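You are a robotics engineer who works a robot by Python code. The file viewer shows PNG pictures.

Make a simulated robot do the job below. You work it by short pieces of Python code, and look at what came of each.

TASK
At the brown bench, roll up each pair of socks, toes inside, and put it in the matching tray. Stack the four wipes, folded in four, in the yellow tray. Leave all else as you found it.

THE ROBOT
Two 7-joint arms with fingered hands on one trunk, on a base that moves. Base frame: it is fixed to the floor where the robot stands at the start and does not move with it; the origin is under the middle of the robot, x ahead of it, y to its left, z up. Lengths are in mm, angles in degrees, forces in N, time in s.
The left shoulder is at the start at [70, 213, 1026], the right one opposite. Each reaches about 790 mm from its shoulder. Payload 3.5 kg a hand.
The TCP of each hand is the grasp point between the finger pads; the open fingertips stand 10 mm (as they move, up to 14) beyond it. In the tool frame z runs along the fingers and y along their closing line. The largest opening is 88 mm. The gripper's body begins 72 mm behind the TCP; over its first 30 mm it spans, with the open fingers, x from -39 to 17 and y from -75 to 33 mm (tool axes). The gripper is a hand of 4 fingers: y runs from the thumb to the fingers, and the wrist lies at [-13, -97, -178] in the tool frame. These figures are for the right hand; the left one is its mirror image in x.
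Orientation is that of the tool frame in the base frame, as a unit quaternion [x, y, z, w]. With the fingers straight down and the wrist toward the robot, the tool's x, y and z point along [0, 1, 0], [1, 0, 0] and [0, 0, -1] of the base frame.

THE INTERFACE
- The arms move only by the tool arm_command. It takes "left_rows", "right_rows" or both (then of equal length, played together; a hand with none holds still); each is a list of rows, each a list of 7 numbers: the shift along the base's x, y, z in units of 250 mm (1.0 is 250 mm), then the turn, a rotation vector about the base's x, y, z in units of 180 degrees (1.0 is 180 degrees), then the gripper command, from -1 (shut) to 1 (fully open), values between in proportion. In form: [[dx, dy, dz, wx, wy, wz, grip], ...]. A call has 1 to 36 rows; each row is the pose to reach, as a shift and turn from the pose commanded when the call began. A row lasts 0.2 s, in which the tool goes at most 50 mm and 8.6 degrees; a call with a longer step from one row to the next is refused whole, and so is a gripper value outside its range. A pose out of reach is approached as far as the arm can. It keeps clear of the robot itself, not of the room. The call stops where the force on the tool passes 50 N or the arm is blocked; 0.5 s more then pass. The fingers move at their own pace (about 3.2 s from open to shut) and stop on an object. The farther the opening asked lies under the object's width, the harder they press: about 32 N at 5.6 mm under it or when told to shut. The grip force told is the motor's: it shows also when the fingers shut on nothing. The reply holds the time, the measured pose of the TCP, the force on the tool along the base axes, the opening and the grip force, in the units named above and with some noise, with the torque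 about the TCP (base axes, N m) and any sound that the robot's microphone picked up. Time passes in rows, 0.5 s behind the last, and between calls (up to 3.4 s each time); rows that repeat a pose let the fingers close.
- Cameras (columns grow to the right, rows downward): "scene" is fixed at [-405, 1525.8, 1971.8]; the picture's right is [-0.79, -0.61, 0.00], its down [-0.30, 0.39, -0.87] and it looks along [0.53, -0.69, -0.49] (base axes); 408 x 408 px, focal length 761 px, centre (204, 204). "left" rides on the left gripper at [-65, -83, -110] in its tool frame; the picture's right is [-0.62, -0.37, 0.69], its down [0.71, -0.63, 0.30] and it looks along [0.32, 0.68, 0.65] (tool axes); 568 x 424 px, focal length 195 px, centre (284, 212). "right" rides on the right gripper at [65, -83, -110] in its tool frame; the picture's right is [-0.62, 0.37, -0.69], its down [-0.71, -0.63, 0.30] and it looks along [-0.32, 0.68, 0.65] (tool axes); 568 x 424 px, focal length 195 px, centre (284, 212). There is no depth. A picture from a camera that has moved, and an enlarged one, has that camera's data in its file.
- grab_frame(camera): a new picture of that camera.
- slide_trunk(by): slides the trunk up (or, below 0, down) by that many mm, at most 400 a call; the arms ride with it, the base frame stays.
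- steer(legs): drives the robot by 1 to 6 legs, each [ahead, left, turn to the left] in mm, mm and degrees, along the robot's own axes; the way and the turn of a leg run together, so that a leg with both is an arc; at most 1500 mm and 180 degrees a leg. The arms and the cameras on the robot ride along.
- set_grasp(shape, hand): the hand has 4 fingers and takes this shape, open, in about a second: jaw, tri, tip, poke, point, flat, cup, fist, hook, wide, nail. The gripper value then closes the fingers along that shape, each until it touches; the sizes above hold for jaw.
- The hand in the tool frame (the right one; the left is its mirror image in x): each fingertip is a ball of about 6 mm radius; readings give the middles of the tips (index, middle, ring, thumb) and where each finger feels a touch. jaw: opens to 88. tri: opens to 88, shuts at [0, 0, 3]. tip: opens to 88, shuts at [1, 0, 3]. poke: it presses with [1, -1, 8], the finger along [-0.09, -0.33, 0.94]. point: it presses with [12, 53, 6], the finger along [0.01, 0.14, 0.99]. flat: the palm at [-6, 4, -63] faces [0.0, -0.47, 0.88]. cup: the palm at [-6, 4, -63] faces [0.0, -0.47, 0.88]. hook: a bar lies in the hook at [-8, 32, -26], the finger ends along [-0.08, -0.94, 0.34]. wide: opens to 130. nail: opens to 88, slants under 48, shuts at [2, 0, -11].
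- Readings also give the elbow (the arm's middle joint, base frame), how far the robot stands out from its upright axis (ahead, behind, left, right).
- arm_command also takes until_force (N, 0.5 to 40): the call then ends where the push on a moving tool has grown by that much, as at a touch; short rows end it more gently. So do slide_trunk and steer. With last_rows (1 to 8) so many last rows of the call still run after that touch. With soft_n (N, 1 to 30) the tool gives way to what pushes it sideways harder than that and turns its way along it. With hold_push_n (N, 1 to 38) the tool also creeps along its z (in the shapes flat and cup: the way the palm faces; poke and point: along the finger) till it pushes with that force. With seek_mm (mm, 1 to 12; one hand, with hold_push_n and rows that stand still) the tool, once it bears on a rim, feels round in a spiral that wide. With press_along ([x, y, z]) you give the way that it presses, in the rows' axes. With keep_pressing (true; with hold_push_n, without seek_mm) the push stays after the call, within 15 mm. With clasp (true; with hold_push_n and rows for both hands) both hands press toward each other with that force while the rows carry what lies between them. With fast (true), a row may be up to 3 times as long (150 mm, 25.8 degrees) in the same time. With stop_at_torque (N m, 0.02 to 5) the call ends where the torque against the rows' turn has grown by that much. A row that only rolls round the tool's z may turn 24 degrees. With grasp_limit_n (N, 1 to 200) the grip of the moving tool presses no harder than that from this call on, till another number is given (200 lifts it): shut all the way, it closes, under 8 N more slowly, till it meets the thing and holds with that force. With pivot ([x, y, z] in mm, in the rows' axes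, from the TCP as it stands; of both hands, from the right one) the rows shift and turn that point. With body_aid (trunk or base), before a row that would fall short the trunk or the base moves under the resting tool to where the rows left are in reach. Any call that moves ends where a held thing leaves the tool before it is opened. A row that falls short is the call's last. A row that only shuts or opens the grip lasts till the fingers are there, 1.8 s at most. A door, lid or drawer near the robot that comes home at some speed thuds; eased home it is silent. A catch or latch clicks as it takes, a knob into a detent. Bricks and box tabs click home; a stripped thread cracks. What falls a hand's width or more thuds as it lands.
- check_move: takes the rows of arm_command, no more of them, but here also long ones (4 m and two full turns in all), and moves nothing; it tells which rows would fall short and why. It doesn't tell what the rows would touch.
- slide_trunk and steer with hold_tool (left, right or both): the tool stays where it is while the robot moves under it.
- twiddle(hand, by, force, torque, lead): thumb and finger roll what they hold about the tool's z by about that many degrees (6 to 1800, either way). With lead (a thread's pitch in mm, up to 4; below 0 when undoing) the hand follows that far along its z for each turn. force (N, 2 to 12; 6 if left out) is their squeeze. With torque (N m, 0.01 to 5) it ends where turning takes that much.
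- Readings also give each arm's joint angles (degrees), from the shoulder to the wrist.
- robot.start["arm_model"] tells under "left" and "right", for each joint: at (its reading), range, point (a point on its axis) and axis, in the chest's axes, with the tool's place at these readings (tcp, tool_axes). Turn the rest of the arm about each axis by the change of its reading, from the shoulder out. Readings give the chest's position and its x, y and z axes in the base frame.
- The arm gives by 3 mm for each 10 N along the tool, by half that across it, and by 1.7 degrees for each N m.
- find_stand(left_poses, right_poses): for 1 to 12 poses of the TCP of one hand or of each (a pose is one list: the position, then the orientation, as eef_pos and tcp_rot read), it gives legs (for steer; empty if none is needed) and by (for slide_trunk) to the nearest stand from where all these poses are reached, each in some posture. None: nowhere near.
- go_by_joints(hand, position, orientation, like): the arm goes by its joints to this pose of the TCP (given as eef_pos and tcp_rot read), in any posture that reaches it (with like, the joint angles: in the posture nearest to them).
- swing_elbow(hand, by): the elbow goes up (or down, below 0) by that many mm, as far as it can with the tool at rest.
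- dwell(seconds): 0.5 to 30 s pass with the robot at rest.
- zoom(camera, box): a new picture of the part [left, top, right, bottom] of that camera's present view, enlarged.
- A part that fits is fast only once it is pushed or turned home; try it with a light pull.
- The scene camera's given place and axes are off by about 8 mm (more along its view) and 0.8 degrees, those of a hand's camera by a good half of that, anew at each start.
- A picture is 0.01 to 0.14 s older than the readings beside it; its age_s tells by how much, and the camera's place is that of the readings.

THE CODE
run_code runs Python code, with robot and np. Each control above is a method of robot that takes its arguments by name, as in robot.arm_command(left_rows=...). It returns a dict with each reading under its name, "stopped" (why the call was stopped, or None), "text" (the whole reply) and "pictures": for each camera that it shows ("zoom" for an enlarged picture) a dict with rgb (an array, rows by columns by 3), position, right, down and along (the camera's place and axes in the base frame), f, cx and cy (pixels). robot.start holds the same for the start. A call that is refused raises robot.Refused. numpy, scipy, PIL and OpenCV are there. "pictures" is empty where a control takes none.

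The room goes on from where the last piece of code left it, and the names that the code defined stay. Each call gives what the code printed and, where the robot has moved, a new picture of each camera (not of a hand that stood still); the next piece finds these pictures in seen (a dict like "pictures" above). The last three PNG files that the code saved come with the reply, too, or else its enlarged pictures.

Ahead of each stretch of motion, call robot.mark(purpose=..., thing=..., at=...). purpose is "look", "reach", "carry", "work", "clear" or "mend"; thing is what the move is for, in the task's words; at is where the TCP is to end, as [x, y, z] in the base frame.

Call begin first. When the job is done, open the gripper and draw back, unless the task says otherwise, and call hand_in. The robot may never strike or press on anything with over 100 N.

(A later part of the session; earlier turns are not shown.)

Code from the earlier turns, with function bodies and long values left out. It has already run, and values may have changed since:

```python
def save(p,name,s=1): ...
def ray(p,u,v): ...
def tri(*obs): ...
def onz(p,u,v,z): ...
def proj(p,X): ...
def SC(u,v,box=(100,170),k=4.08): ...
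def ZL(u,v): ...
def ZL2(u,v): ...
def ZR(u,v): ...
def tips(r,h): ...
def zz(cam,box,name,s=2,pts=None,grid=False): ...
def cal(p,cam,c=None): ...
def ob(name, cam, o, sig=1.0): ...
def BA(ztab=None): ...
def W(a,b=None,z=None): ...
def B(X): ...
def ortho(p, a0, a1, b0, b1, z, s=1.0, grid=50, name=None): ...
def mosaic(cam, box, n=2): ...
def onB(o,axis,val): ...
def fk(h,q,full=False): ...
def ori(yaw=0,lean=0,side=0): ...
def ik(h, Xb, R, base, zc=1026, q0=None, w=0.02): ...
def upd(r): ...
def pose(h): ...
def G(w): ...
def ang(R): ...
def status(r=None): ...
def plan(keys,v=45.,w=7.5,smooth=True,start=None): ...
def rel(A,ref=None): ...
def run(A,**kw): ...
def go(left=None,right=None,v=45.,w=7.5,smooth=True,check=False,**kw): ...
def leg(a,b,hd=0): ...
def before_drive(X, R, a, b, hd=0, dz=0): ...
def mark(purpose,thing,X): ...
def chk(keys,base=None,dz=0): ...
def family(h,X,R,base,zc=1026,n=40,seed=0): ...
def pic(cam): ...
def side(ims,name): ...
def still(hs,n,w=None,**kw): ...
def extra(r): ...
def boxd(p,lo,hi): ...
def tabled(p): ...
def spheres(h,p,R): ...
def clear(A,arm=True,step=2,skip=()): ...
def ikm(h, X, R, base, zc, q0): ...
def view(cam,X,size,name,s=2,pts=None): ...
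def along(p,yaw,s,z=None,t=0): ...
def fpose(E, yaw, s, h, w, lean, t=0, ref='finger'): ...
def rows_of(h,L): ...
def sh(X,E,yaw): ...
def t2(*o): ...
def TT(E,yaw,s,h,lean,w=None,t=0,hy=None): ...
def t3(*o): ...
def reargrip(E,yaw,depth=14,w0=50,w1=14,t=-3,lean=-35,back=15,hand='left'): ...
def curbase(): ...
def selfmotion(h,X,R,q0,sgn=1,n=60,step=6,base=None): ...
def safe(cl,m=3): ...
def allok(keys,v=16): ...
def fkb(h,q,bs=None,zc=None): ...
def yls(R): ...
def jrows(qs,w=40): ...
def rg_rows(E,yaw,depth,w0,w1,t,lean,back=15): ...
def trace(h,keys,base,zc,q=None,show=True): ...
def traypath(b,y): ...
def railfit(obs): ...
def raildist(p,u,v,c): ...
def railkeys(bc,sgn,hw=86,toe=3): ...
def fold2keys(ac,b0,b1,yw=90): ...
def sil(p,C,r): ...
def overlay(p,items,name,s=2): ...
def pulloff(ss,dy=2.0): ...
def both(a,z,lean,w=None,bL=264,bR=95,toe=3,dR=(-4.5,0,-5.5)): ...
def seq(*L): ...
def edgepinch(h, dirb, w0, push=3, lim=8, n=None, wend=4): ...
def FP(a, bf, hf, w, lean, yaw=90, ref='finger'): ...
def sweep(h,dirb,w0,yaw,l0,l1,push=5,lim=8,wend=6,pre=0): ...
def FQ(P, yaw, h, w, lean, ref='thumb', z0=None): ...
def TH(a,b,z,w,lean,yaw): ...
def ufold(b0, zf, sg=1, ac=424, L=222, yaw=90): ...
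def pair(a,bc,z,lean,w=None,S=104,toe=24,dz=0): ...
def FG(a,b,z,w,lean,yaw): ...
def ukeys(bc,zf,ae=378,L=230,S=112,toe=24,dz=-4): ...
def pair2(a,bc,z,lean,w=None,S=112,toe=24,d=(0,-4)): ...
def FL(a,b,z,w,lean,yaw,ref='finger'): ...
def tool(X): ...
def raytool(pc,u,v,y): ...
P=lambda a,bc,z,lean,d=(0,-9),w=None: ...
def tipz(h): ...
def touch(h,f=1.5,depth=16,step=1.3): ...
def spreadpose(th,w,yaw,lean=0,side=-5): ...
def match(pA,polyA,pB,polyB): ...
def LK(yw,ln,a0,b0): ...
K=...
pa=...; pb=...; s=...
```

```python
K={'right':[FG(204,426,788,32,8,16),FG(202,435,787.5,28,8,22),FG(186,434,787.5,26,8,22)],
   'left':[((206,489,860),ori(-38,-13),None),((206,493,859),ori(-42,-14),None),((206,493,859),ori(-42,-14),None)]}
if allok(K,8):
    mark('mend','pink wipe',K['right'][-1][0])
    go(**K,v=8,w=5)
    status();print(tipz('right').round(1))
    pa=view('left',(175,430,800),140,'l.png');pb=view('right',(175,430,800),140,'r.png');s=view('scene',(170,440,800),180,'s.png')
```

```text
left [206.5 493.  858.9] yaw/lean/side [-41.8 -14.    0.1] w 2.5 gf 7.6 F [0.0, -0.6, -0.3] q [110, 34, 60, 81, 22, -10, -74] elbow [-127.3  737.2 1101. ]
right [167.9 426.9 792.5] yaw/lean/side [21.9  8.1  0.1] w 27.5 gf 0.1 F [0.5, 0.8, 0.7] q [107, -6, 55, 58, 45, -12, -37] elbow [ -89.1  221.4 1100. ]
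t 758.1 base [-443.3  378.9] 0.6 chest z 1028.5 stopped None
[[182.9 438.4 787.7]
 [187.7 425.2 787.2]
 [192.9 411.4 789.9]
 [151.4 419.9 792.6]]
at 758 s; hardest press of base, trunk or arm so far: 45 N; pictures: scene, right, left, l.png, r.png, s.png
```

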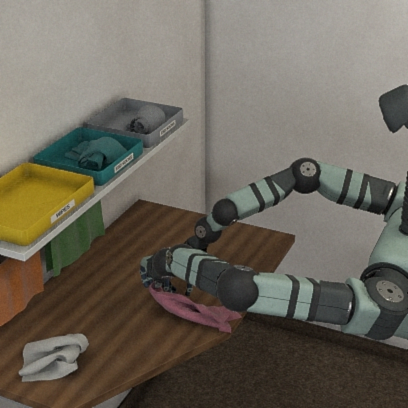

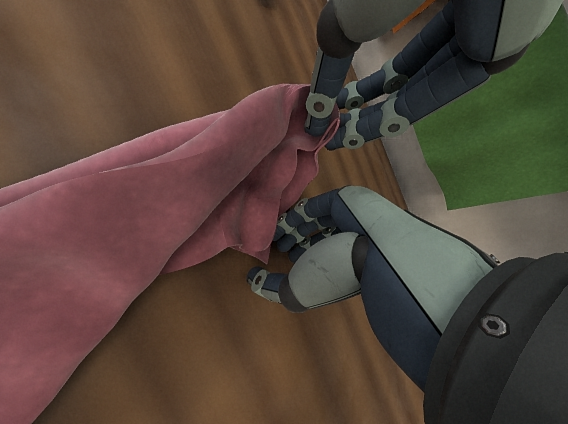

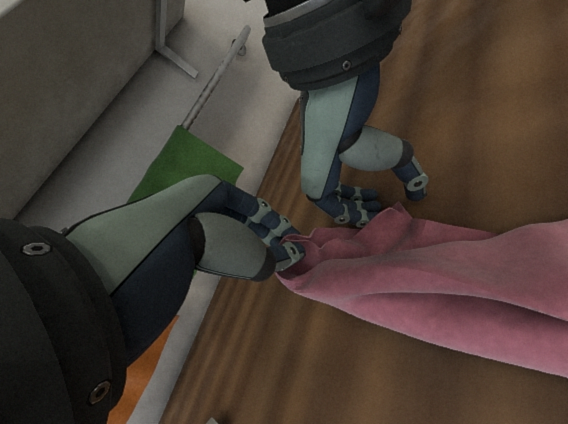

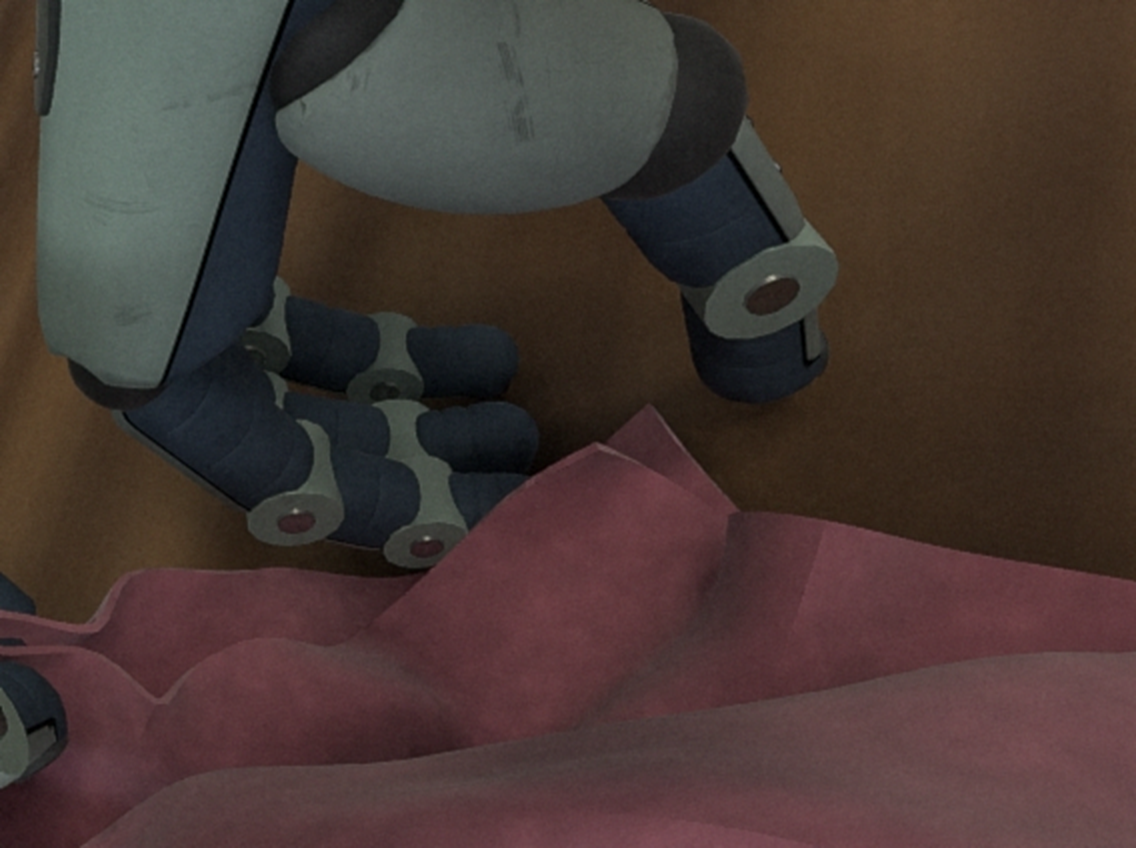

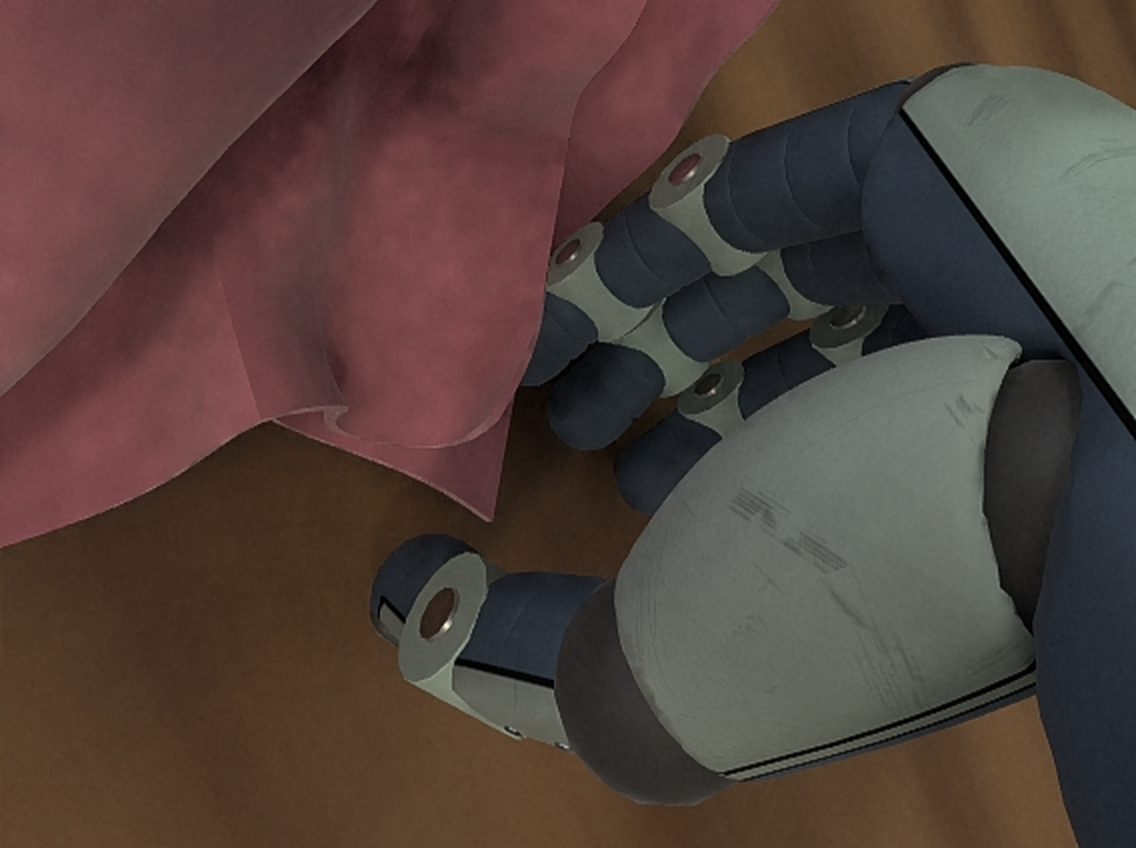

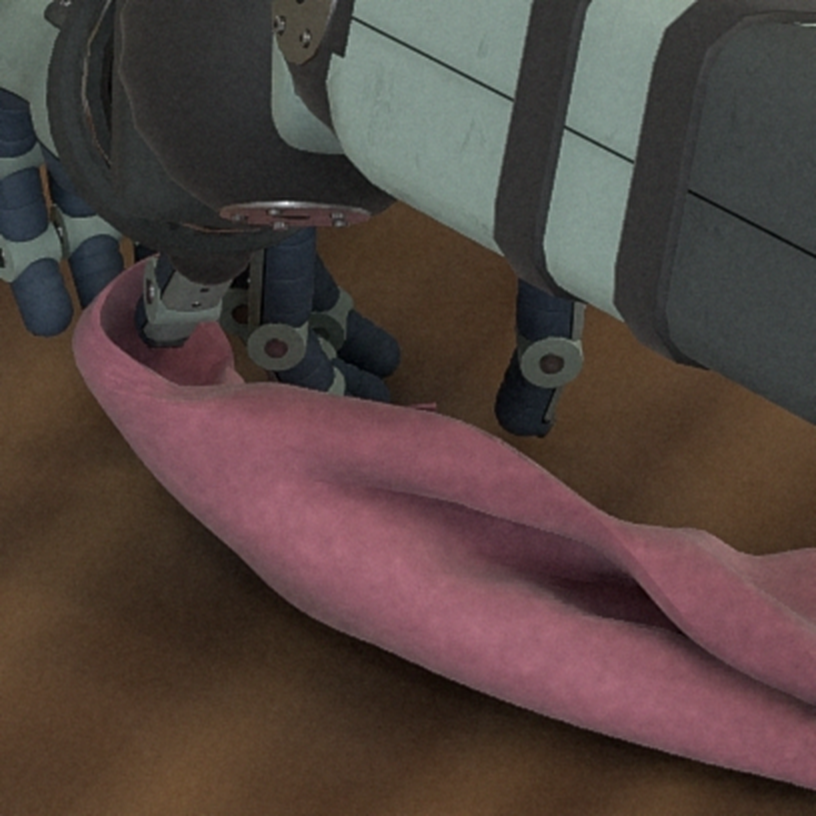

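```python
K={'right':[FG(190,436,787.3,26,8,22),FG(190,440,787.3,26,8,22),FG(190,443,787.3,26,8,22)],
   'left':[((208,493,872),ori(-42,-14),None),((220,491,876),ori(-42,-14),None),((234,489,874),ori(-42,-14),None)]}
if allok(K,8):
    mark('mend','pink wipe',K['left'][-1][0])
    go(**K,v=8,w=5)
    status();print(tipz('right').round(1))
    pa=view('left',(185,440,800),140,'l.png');pb=view('right',(185,440,800),140,'r.png');s=view('scene',(180,440,800),180,'s.png')
```

```text
left [233.1 489.4 873.8] yaw/lean/side [-42.3 -14.   -0.1] w 2.5 gf 8.3 F [-0.8, -1.5, -1.6] q [109, 29, 60, 70, 22, -16, -74] elbow [-115.4  713.7 1104.1]
right [174.2 436.3 793.8] yaw/lean/side [21.9  8.   0.2] w 24.7 gf 0.1 F [1.3, 1.2, 2.5] q [107, -9, 54, 54, 45, -14, -37] elbow [ -90.8  235.2 1094.9]
t 759.9 base [-443.3  378.9] 0.6 chest z 1028.5 stopped None
[[188.6 448.2 787. ]
 [194.  434.6 788.4]
 [200.7 422.8 789.7]
 [155.2 428.8 793.5]]
at 760 s; hardest press of base, trunk or arm so far: 45 N; pictures: scene, right, left, l.png, r.png, s.png
```

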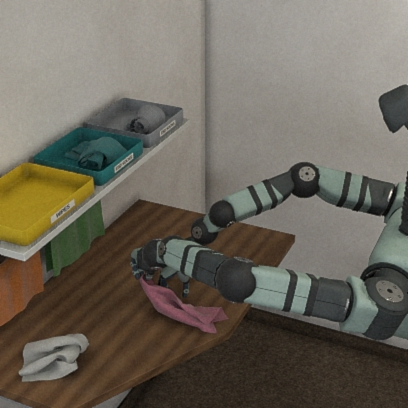

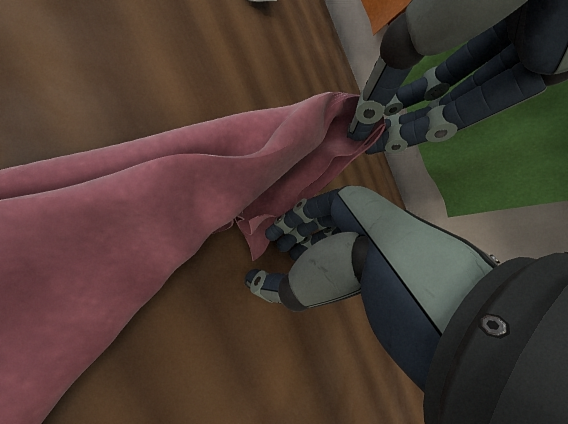

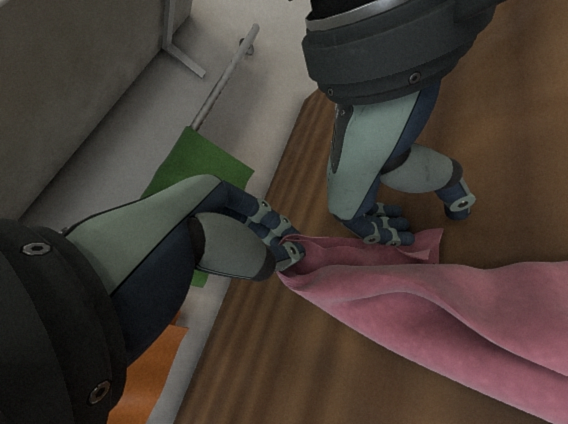

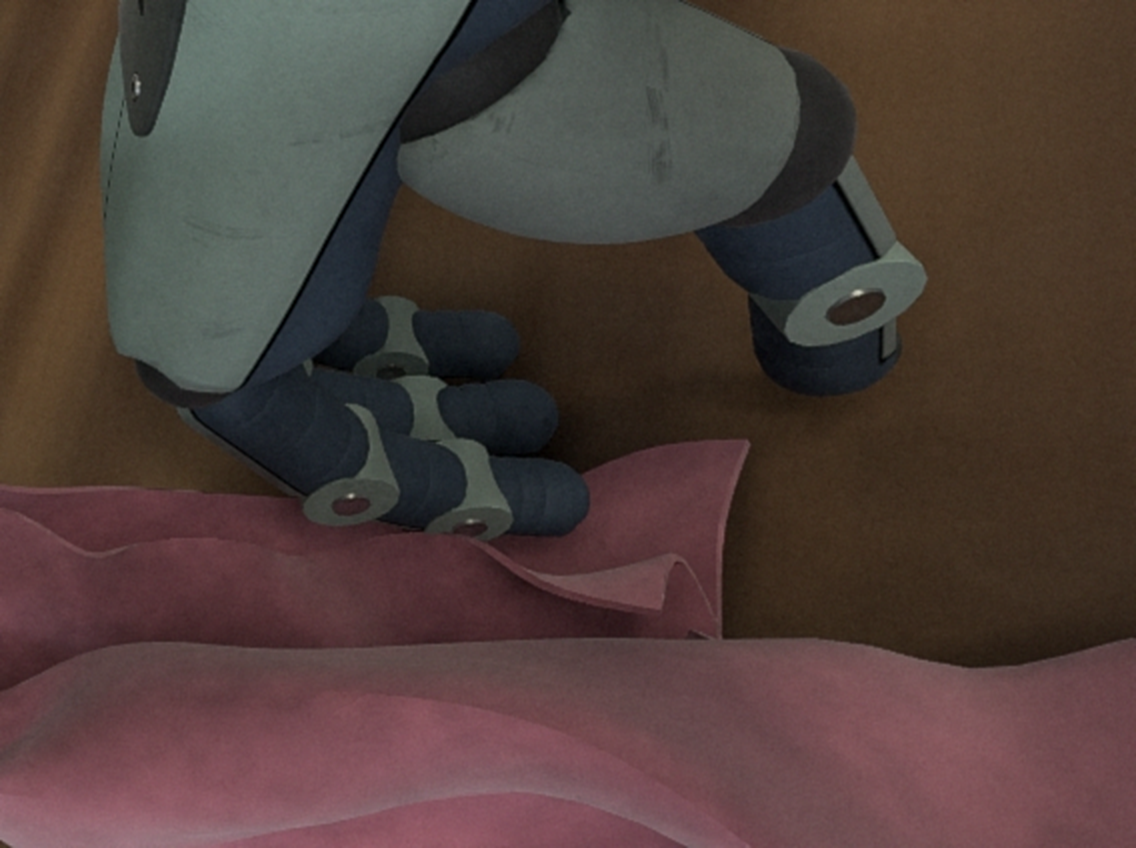

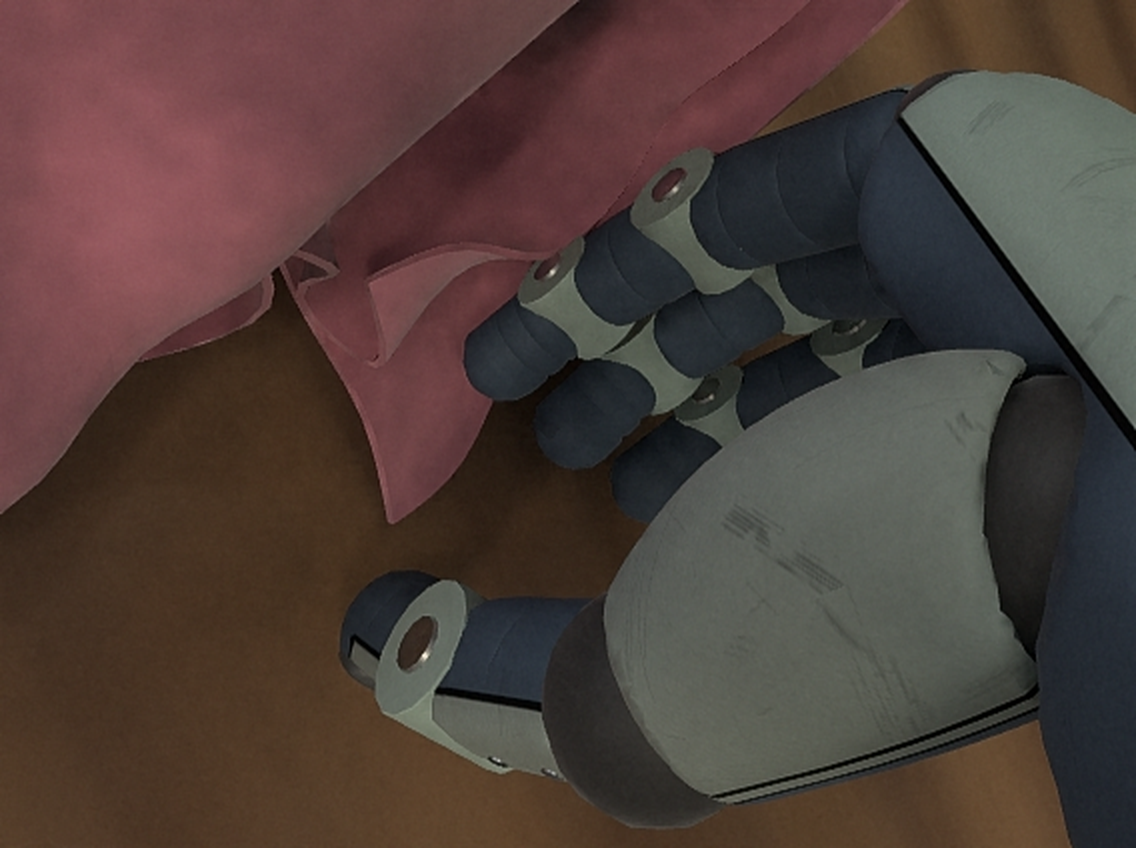

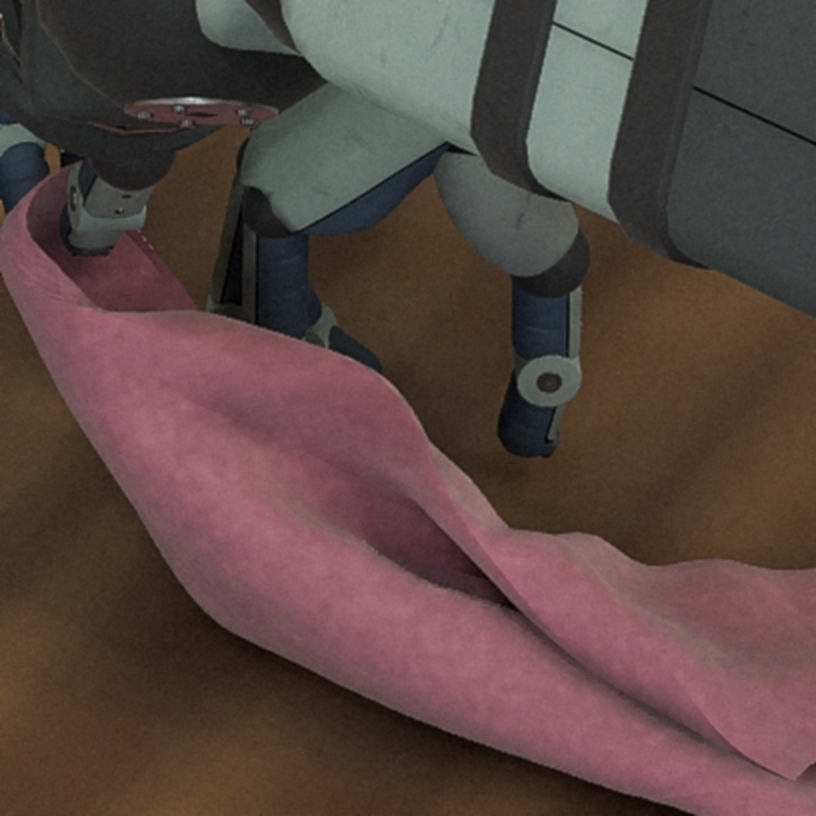

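```python
K={'right':[FG(191,440,787.0,25,8,22),FG(196,426,786.8,25,6,22),FG(202,412,786.6,25,4,22)],
   'left':[((222,494,850),ori(-38,-12),None),((210,500,822),ori(-28,-8),None),((205,504,801),ori(-20,-4),None)]}
if allok(K,10):
    mark('mend','pink wipe',K['left'][-1][0])
    go(**K,v=10,w=5)
    status();print(tipz('right').round(1))
    pa=view('left',(165,440,790),200,'l.png');pb=view('right',(165,440,790),200,'r.png');s=view('scene',(110,450,790),330,'s.png')
```

```text
left [205.2 502.8 802. ] yaw/lean/side [-19.9  -3.9  -0.1] w 2.5 gf 8.1 F [0.0, -1.1, 1.1] q [106, 27, 60, 79, 36, 5, -54] elbow [-107.2  701.5 1093. ]
right [183.7 404.8 791.5] yaw/lean/side [22.1  4.  -0.2] w 24.5 gf 0.2 F [0.1, 1.8, 3.0] q [108, -2, 54, 63, 41, -7, -38] elbow [ -85.6  197.1 1101.8]
t 762.1 base [-443.3  378.9] 0.6 chest z 1028.7 stopped None
[[199.8 417.  786.1]
 [203.8 403.3 787.4]
 [209.8 390.6 790.1]
 [165.7 397.4 790. ]]
at 762 s; hardest press of base, trunk or arm so far: 45 N; pictures: scene, right, left, l.png, r.png, s.png
```

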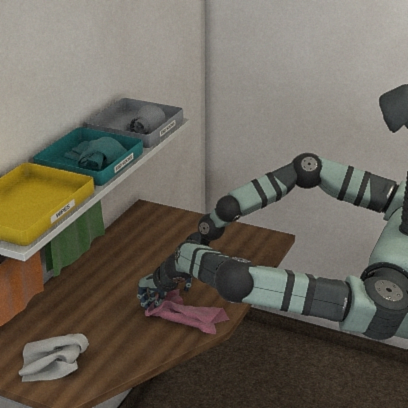

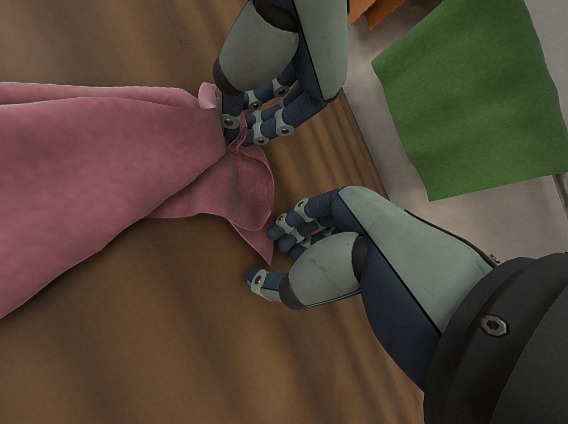

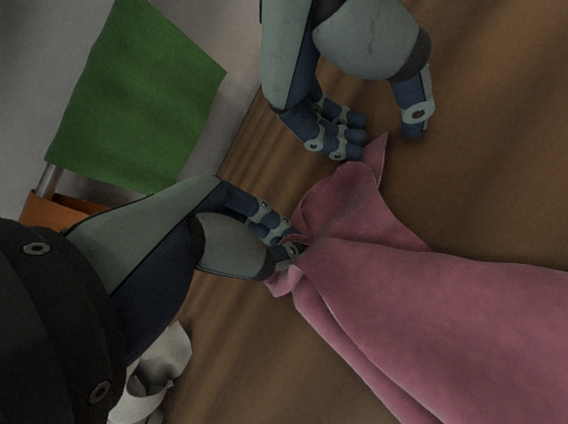

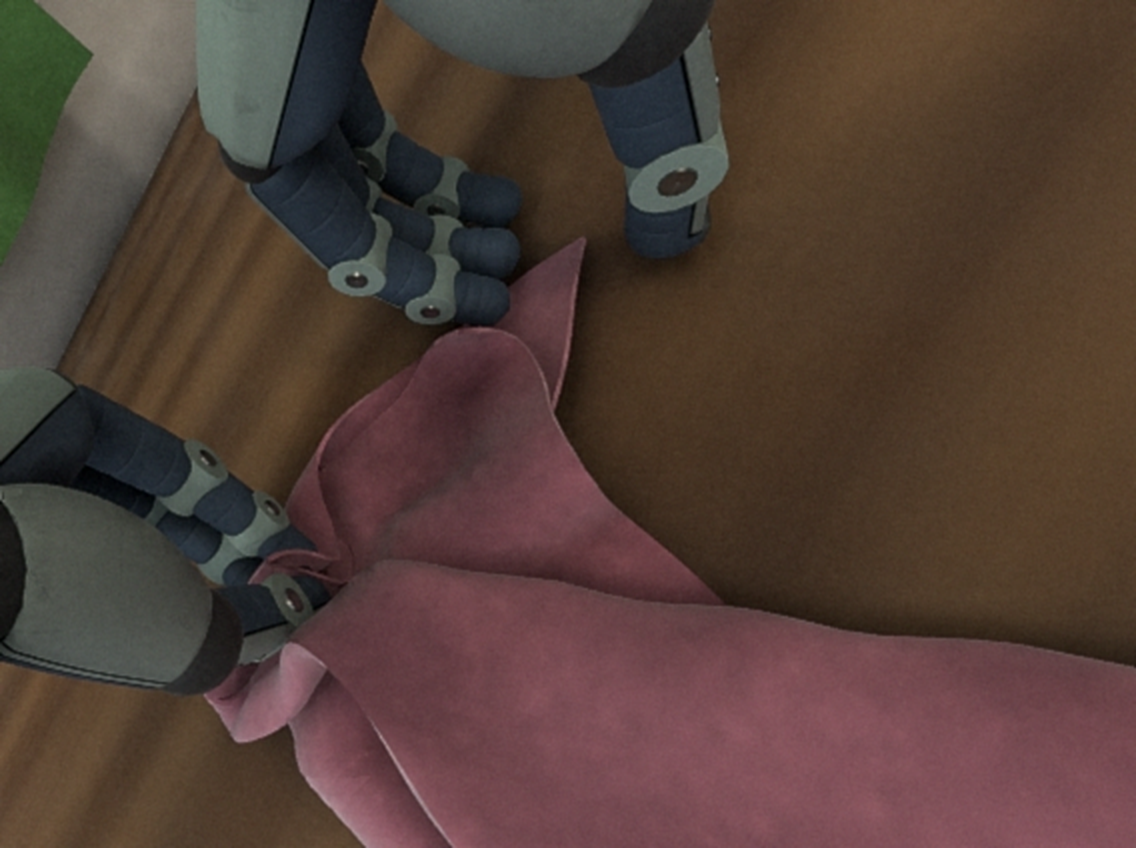

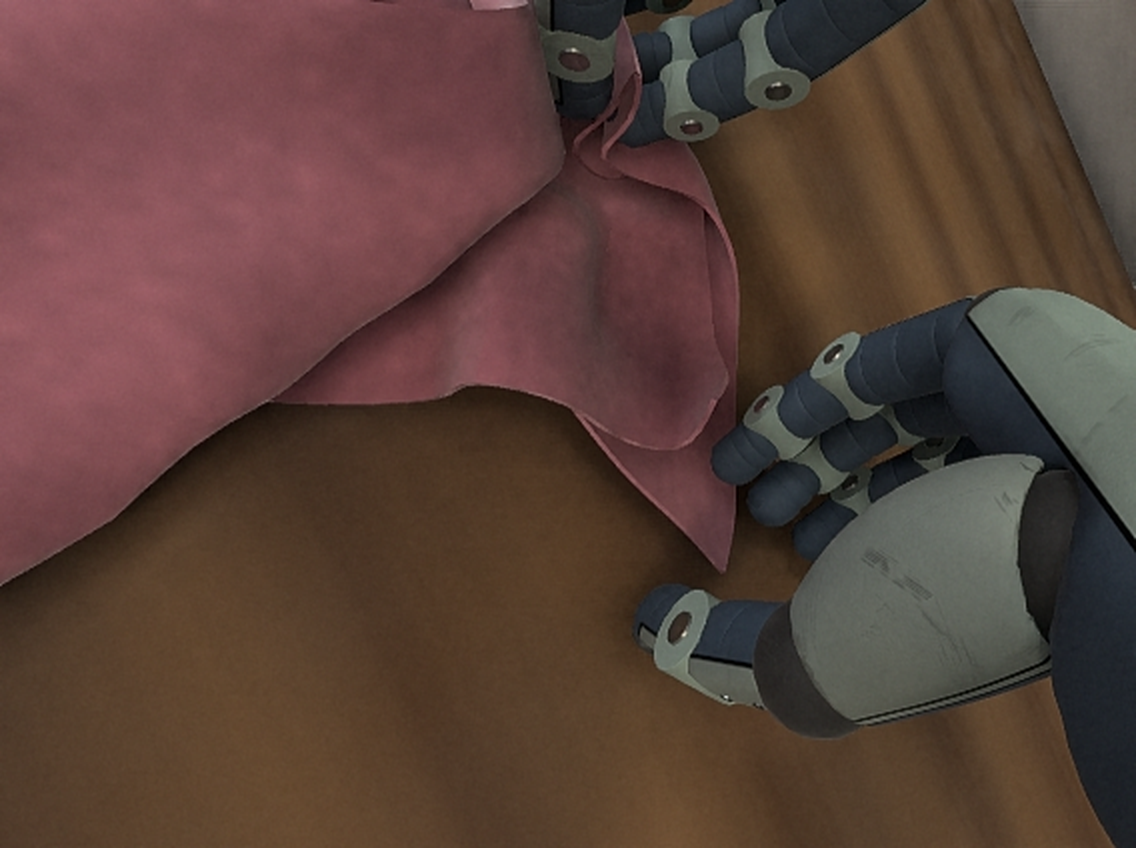

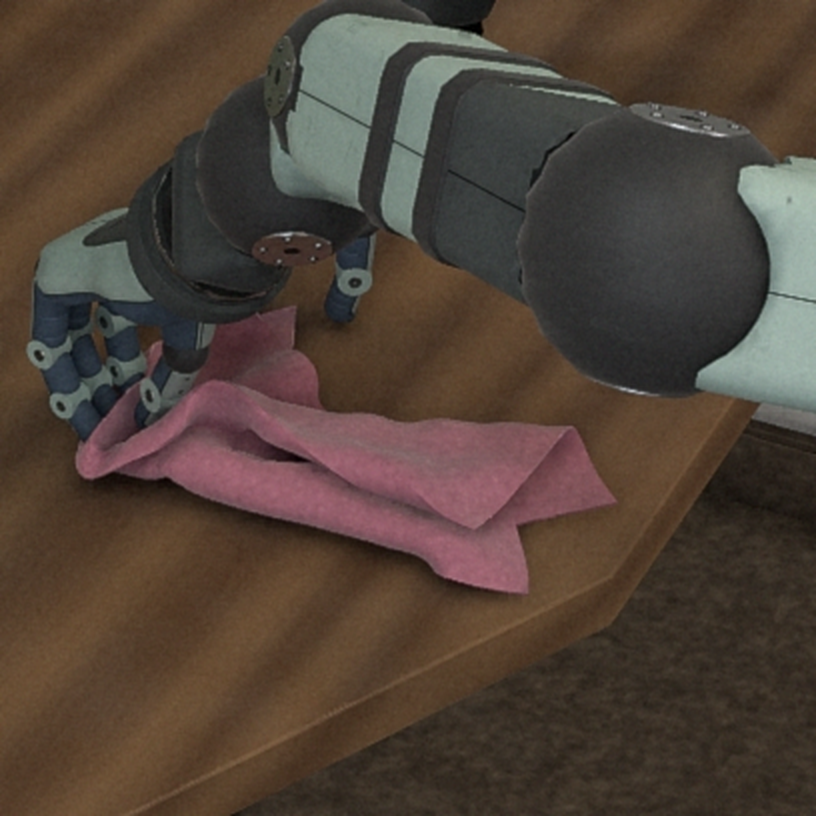

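```python
K={'right':[FG(212,408,786.6,25,4,22),FG(232,402,786.6,25,4,22)],
   'left':[((222,507,808),ori(-15,-2),None),((250,510,803),ori(-8,0),None)]}
if allok(K,10):
    mark('mend','pink wipe',K['left'][-1][0])
    go(**K,v=10,w=5)
    status();print(tipz('right').round(1))
    pa=view('left',(165,450,790),260,'l.png');pb=view('right',(165,450,790),260,'r.png');s=view('scene',(130,450,790),330,'s.png')
```

```text
left [250.7 509.8 802.3] yaw/lean/side [-8.2  0.1 -0.1] w 2.3 gf 8.3 F [-0.1, -2.2, -0.5] q [103, 14, 59, 56, 43, -3, -49] elbow [ -86.7  640.1 1082. ]
right [214.8 394.7 791.9] yaw/lean/side [22.1  4.2 -0.2] w 23.9 gf 0.0 F [-0.5, 2.0, 3.0] q [105, -5, 50, 50, 39, -14, -42] elbow [ -84.1  212.2 1085.2]
t 763.6 base [-443.3  378.9] 0.6 chest z 1029.0 stopped None
[[229.7 406.9 785.6]
 [234.9 393.1 787.8]
 [240.9 380.5 790.5]
 [196.8 387.2 790.4]]
at 764 s; hardest press of base, trunk or arm so far: 45 N; pictures: scene, right, left, l.png, r.png, s.png
```

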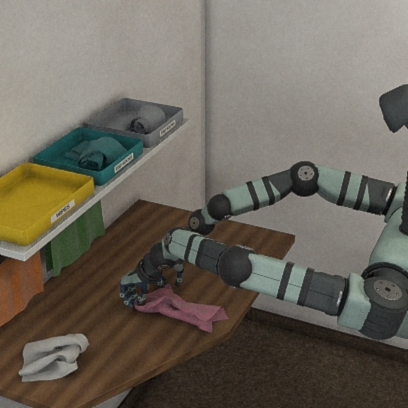

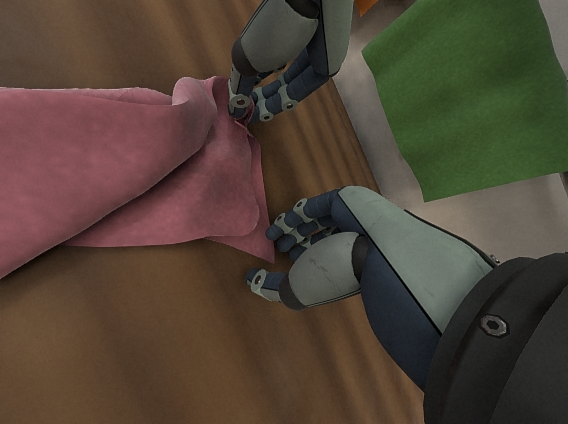

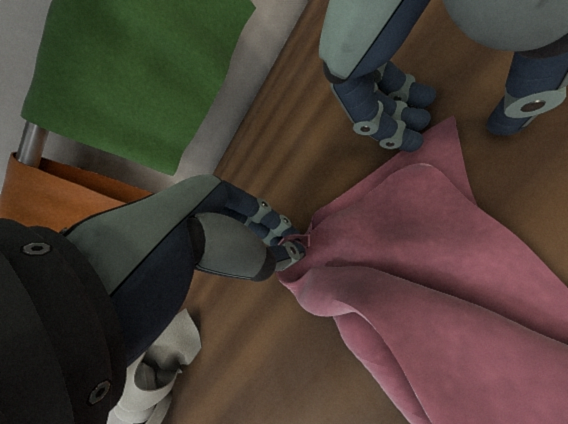

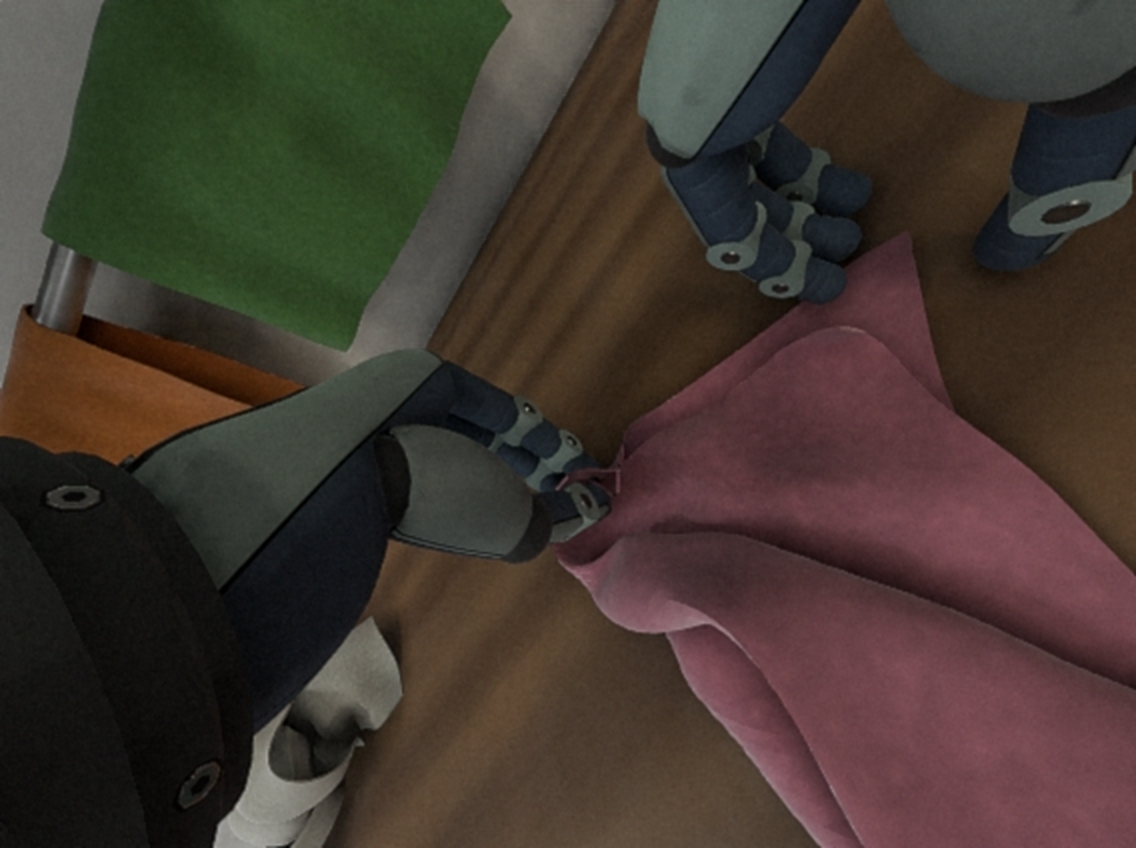

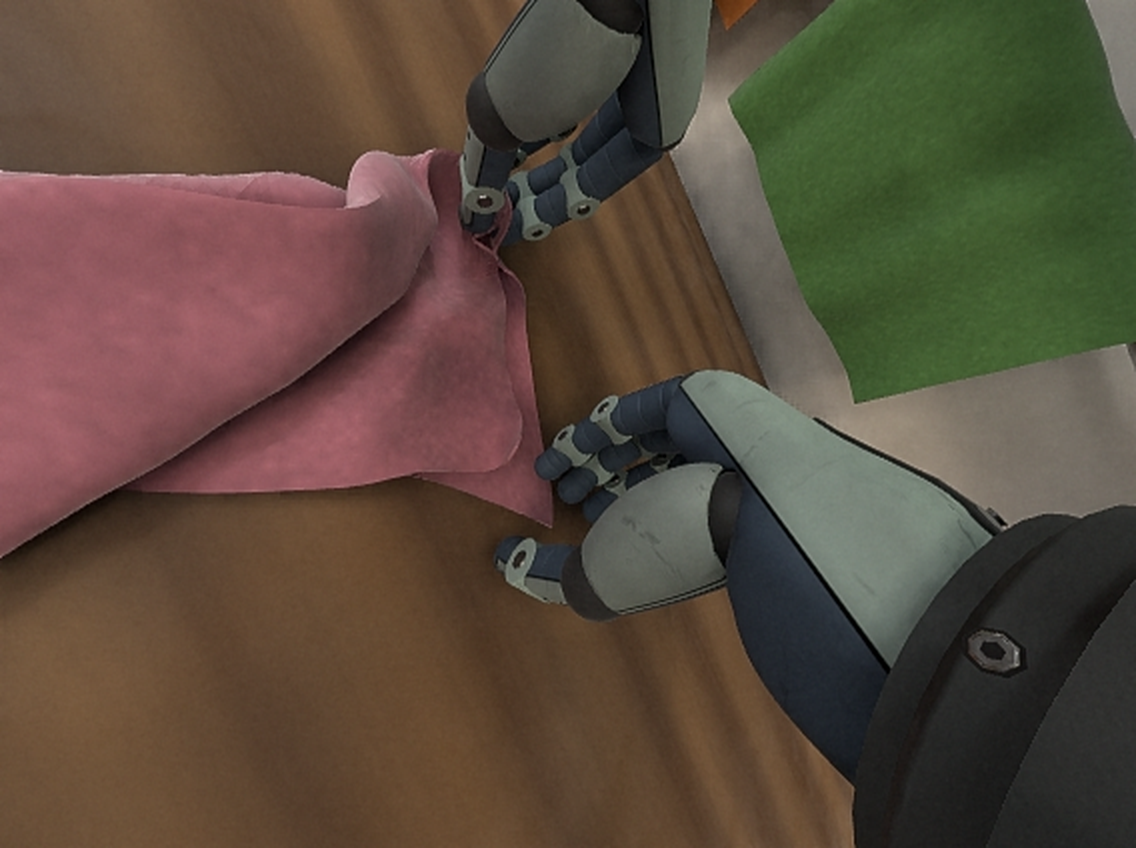

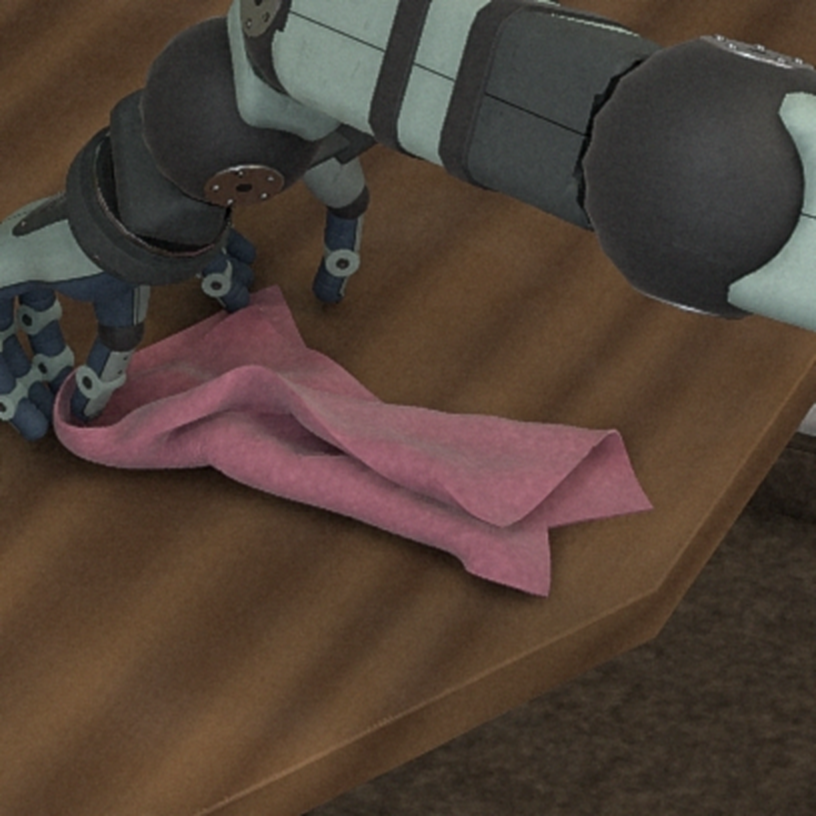

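```python
print(tipz('left').round(1))
th=tipz('left')[3]
K={'left':[TH(th[0],th[1],797,14,-4,-8),TH(th[0]+2,th[1]+4,795.5,26,-8,-8),TH(th[0]+14,th[1]+26,795,28,-8,-8),TH(th[0]+22,th[1]+42,797,28,-8,-8),TH(th[0]+10,th[1]+50,850,32,-14,-12),TH(60,560,870,40,-25,-30)]}
if allok(K,20):
    mark('mend','pink wipe',K['left'][-1][0])
    go(**K,v=[4,5,10,12,30,44],w=6)
    status()
    pa=view('left',(110,490,790),330,'l.png');pb=view('right',(190,460,790),260,'r.png');s=view('scene',(140,470,790),330,'s.png')
```

```text
[[256.7 503.6 799.3]
 [257.6 518.5 799.1]
 [255.6 532.  803.1]
 [245.  509.7 800. ]]
left [ 78.6 549.5 884.2] yaw/lean/side [-29.9 -25.4   0.3] w 38.9 gf 0.1 F [-0.1, -0.4, -0.5] q [120, 66, 56, 126, 20, 20, -72] elbow [-246.6  850.7 1086. ]
right [215.9 394.6 791.4] yaw/lean/side [22.1  4.2 -0.2] w 24.5 gf 0.0 F [0.3, 1.4, 4.6] q [104, -5, 50, 50, 39, -14, -42] elbow [ -83.7  213.1 1084.1]
t 767.4 base [-443.3  378.9] 0.6 chest z 1029.2 stopped None
at 767 s; hardest press of base, trunk or arm so far: 45 N; pictures: scene, left, l.png, r.png, s.png
```

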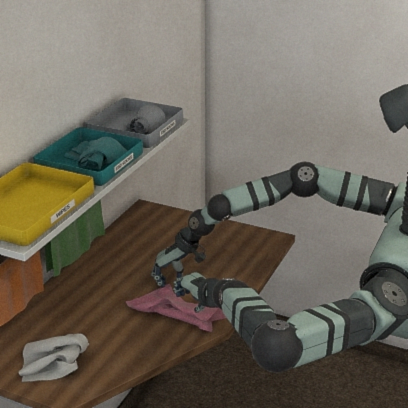

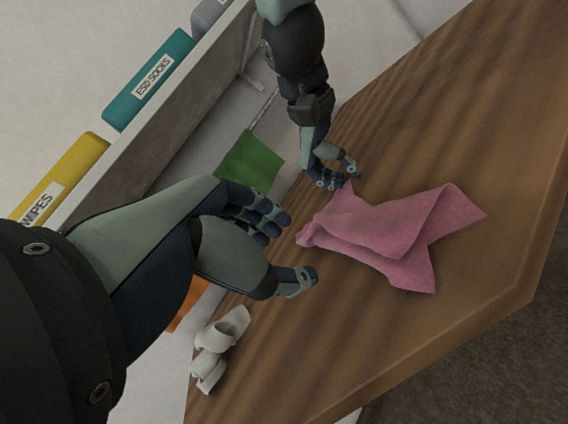

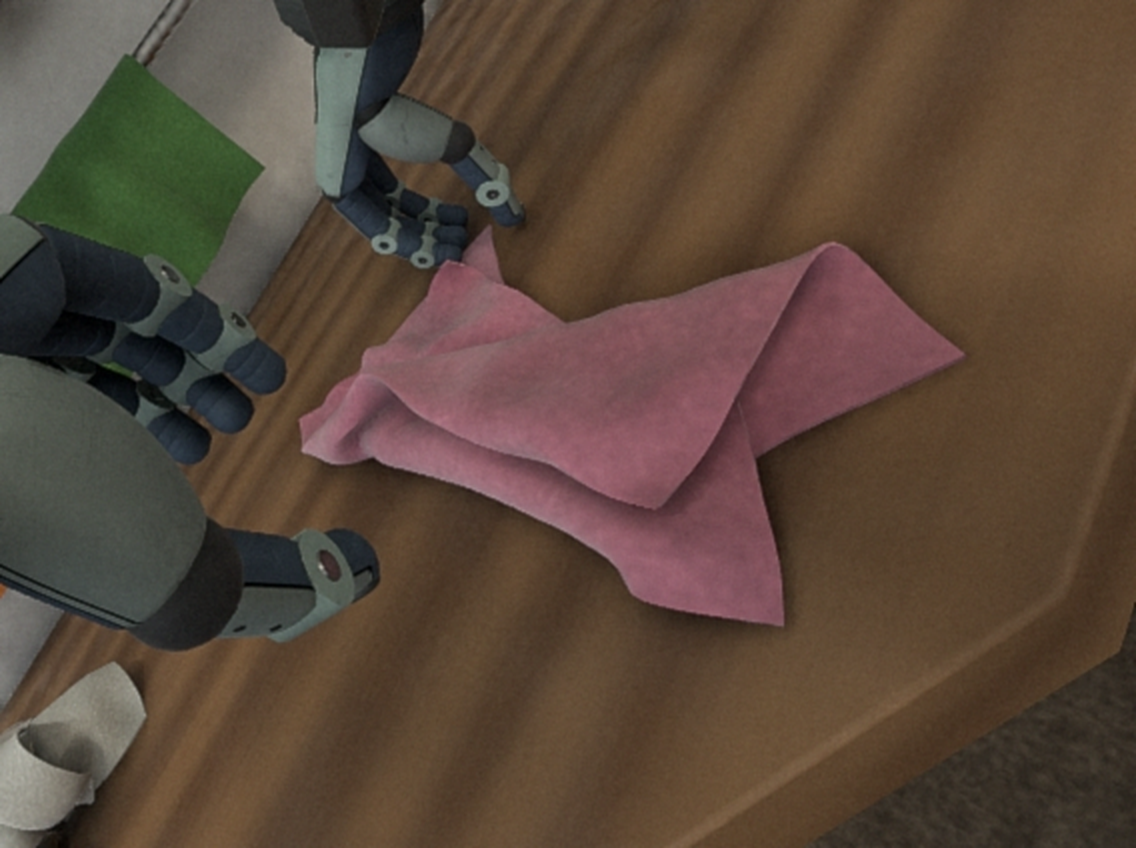

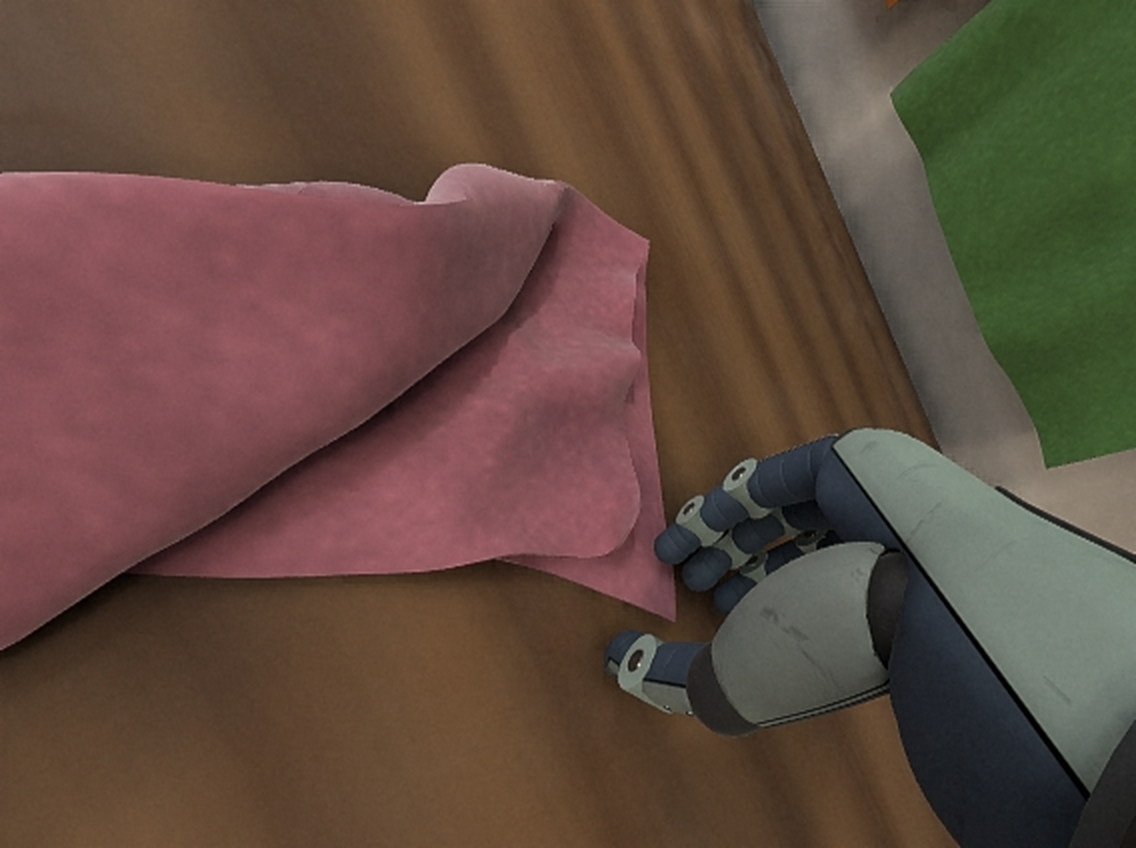

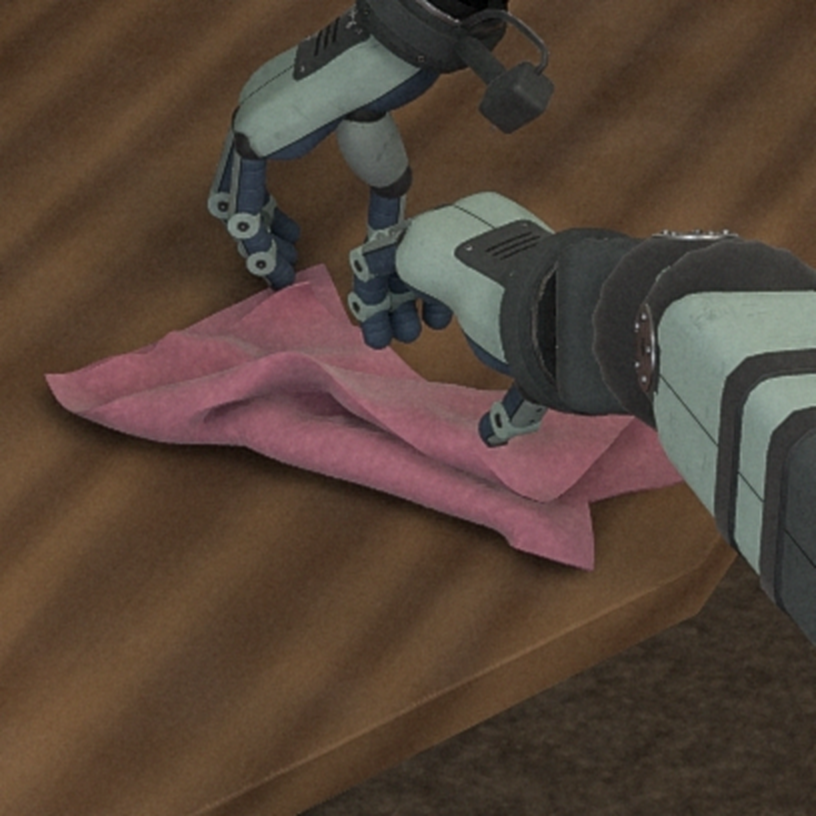

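```python
print('M2',t3((pa,657,508),(s,545,502)))
print('outer F',t3((pa,784,627),(s,594,570)))
print('M1',t3((pa,300,420),(s,46,374)),t3((pb,650,241),(s,46,374)))
print('inner F',onB((pa,965/2,354/2),2,784))
print('ridge');match(pa,[(600,490),(545,465),(480,447),(420,415)],s,[(545,502),(490,475),(430,450),(380,425),(330,380),(290,355)])
i1=ortho(pic('left'),-40,320,340,620,786,2.0,40,'o.png')
```

```text
M2 (array([ 60.7, 511.9, 800.7]), [0.9, 0.9])
outer F (array([ 34.3, 524.9, 785.8]), [1.4, 1.4])
M1 (array([283.3, 515.8, 794.1]), [0.5, 0.5]) (array([284.3, 512.9, 790.9]), [1.4, 1.4])
inner F [ 25.3 454.6 784. ]
ridge
(600, 490) (array([ 76.7, 511.7, 803.4]), [0.2, 0.2]) 11
(545, 465) (array([ 95.4, 509.5, 805.1]), [0.2, 0.2]) 22
(480, 447) (array([118.3, 510.7, 810.1]), [0.1, 0.1]) 37
(420, 415) (array([145.1, 507.1, 817.7]), [0.0, 0.0]) 55
at 767 s; hardest press of base, trunk or arm so far: 45 N; pictures: o.png
```

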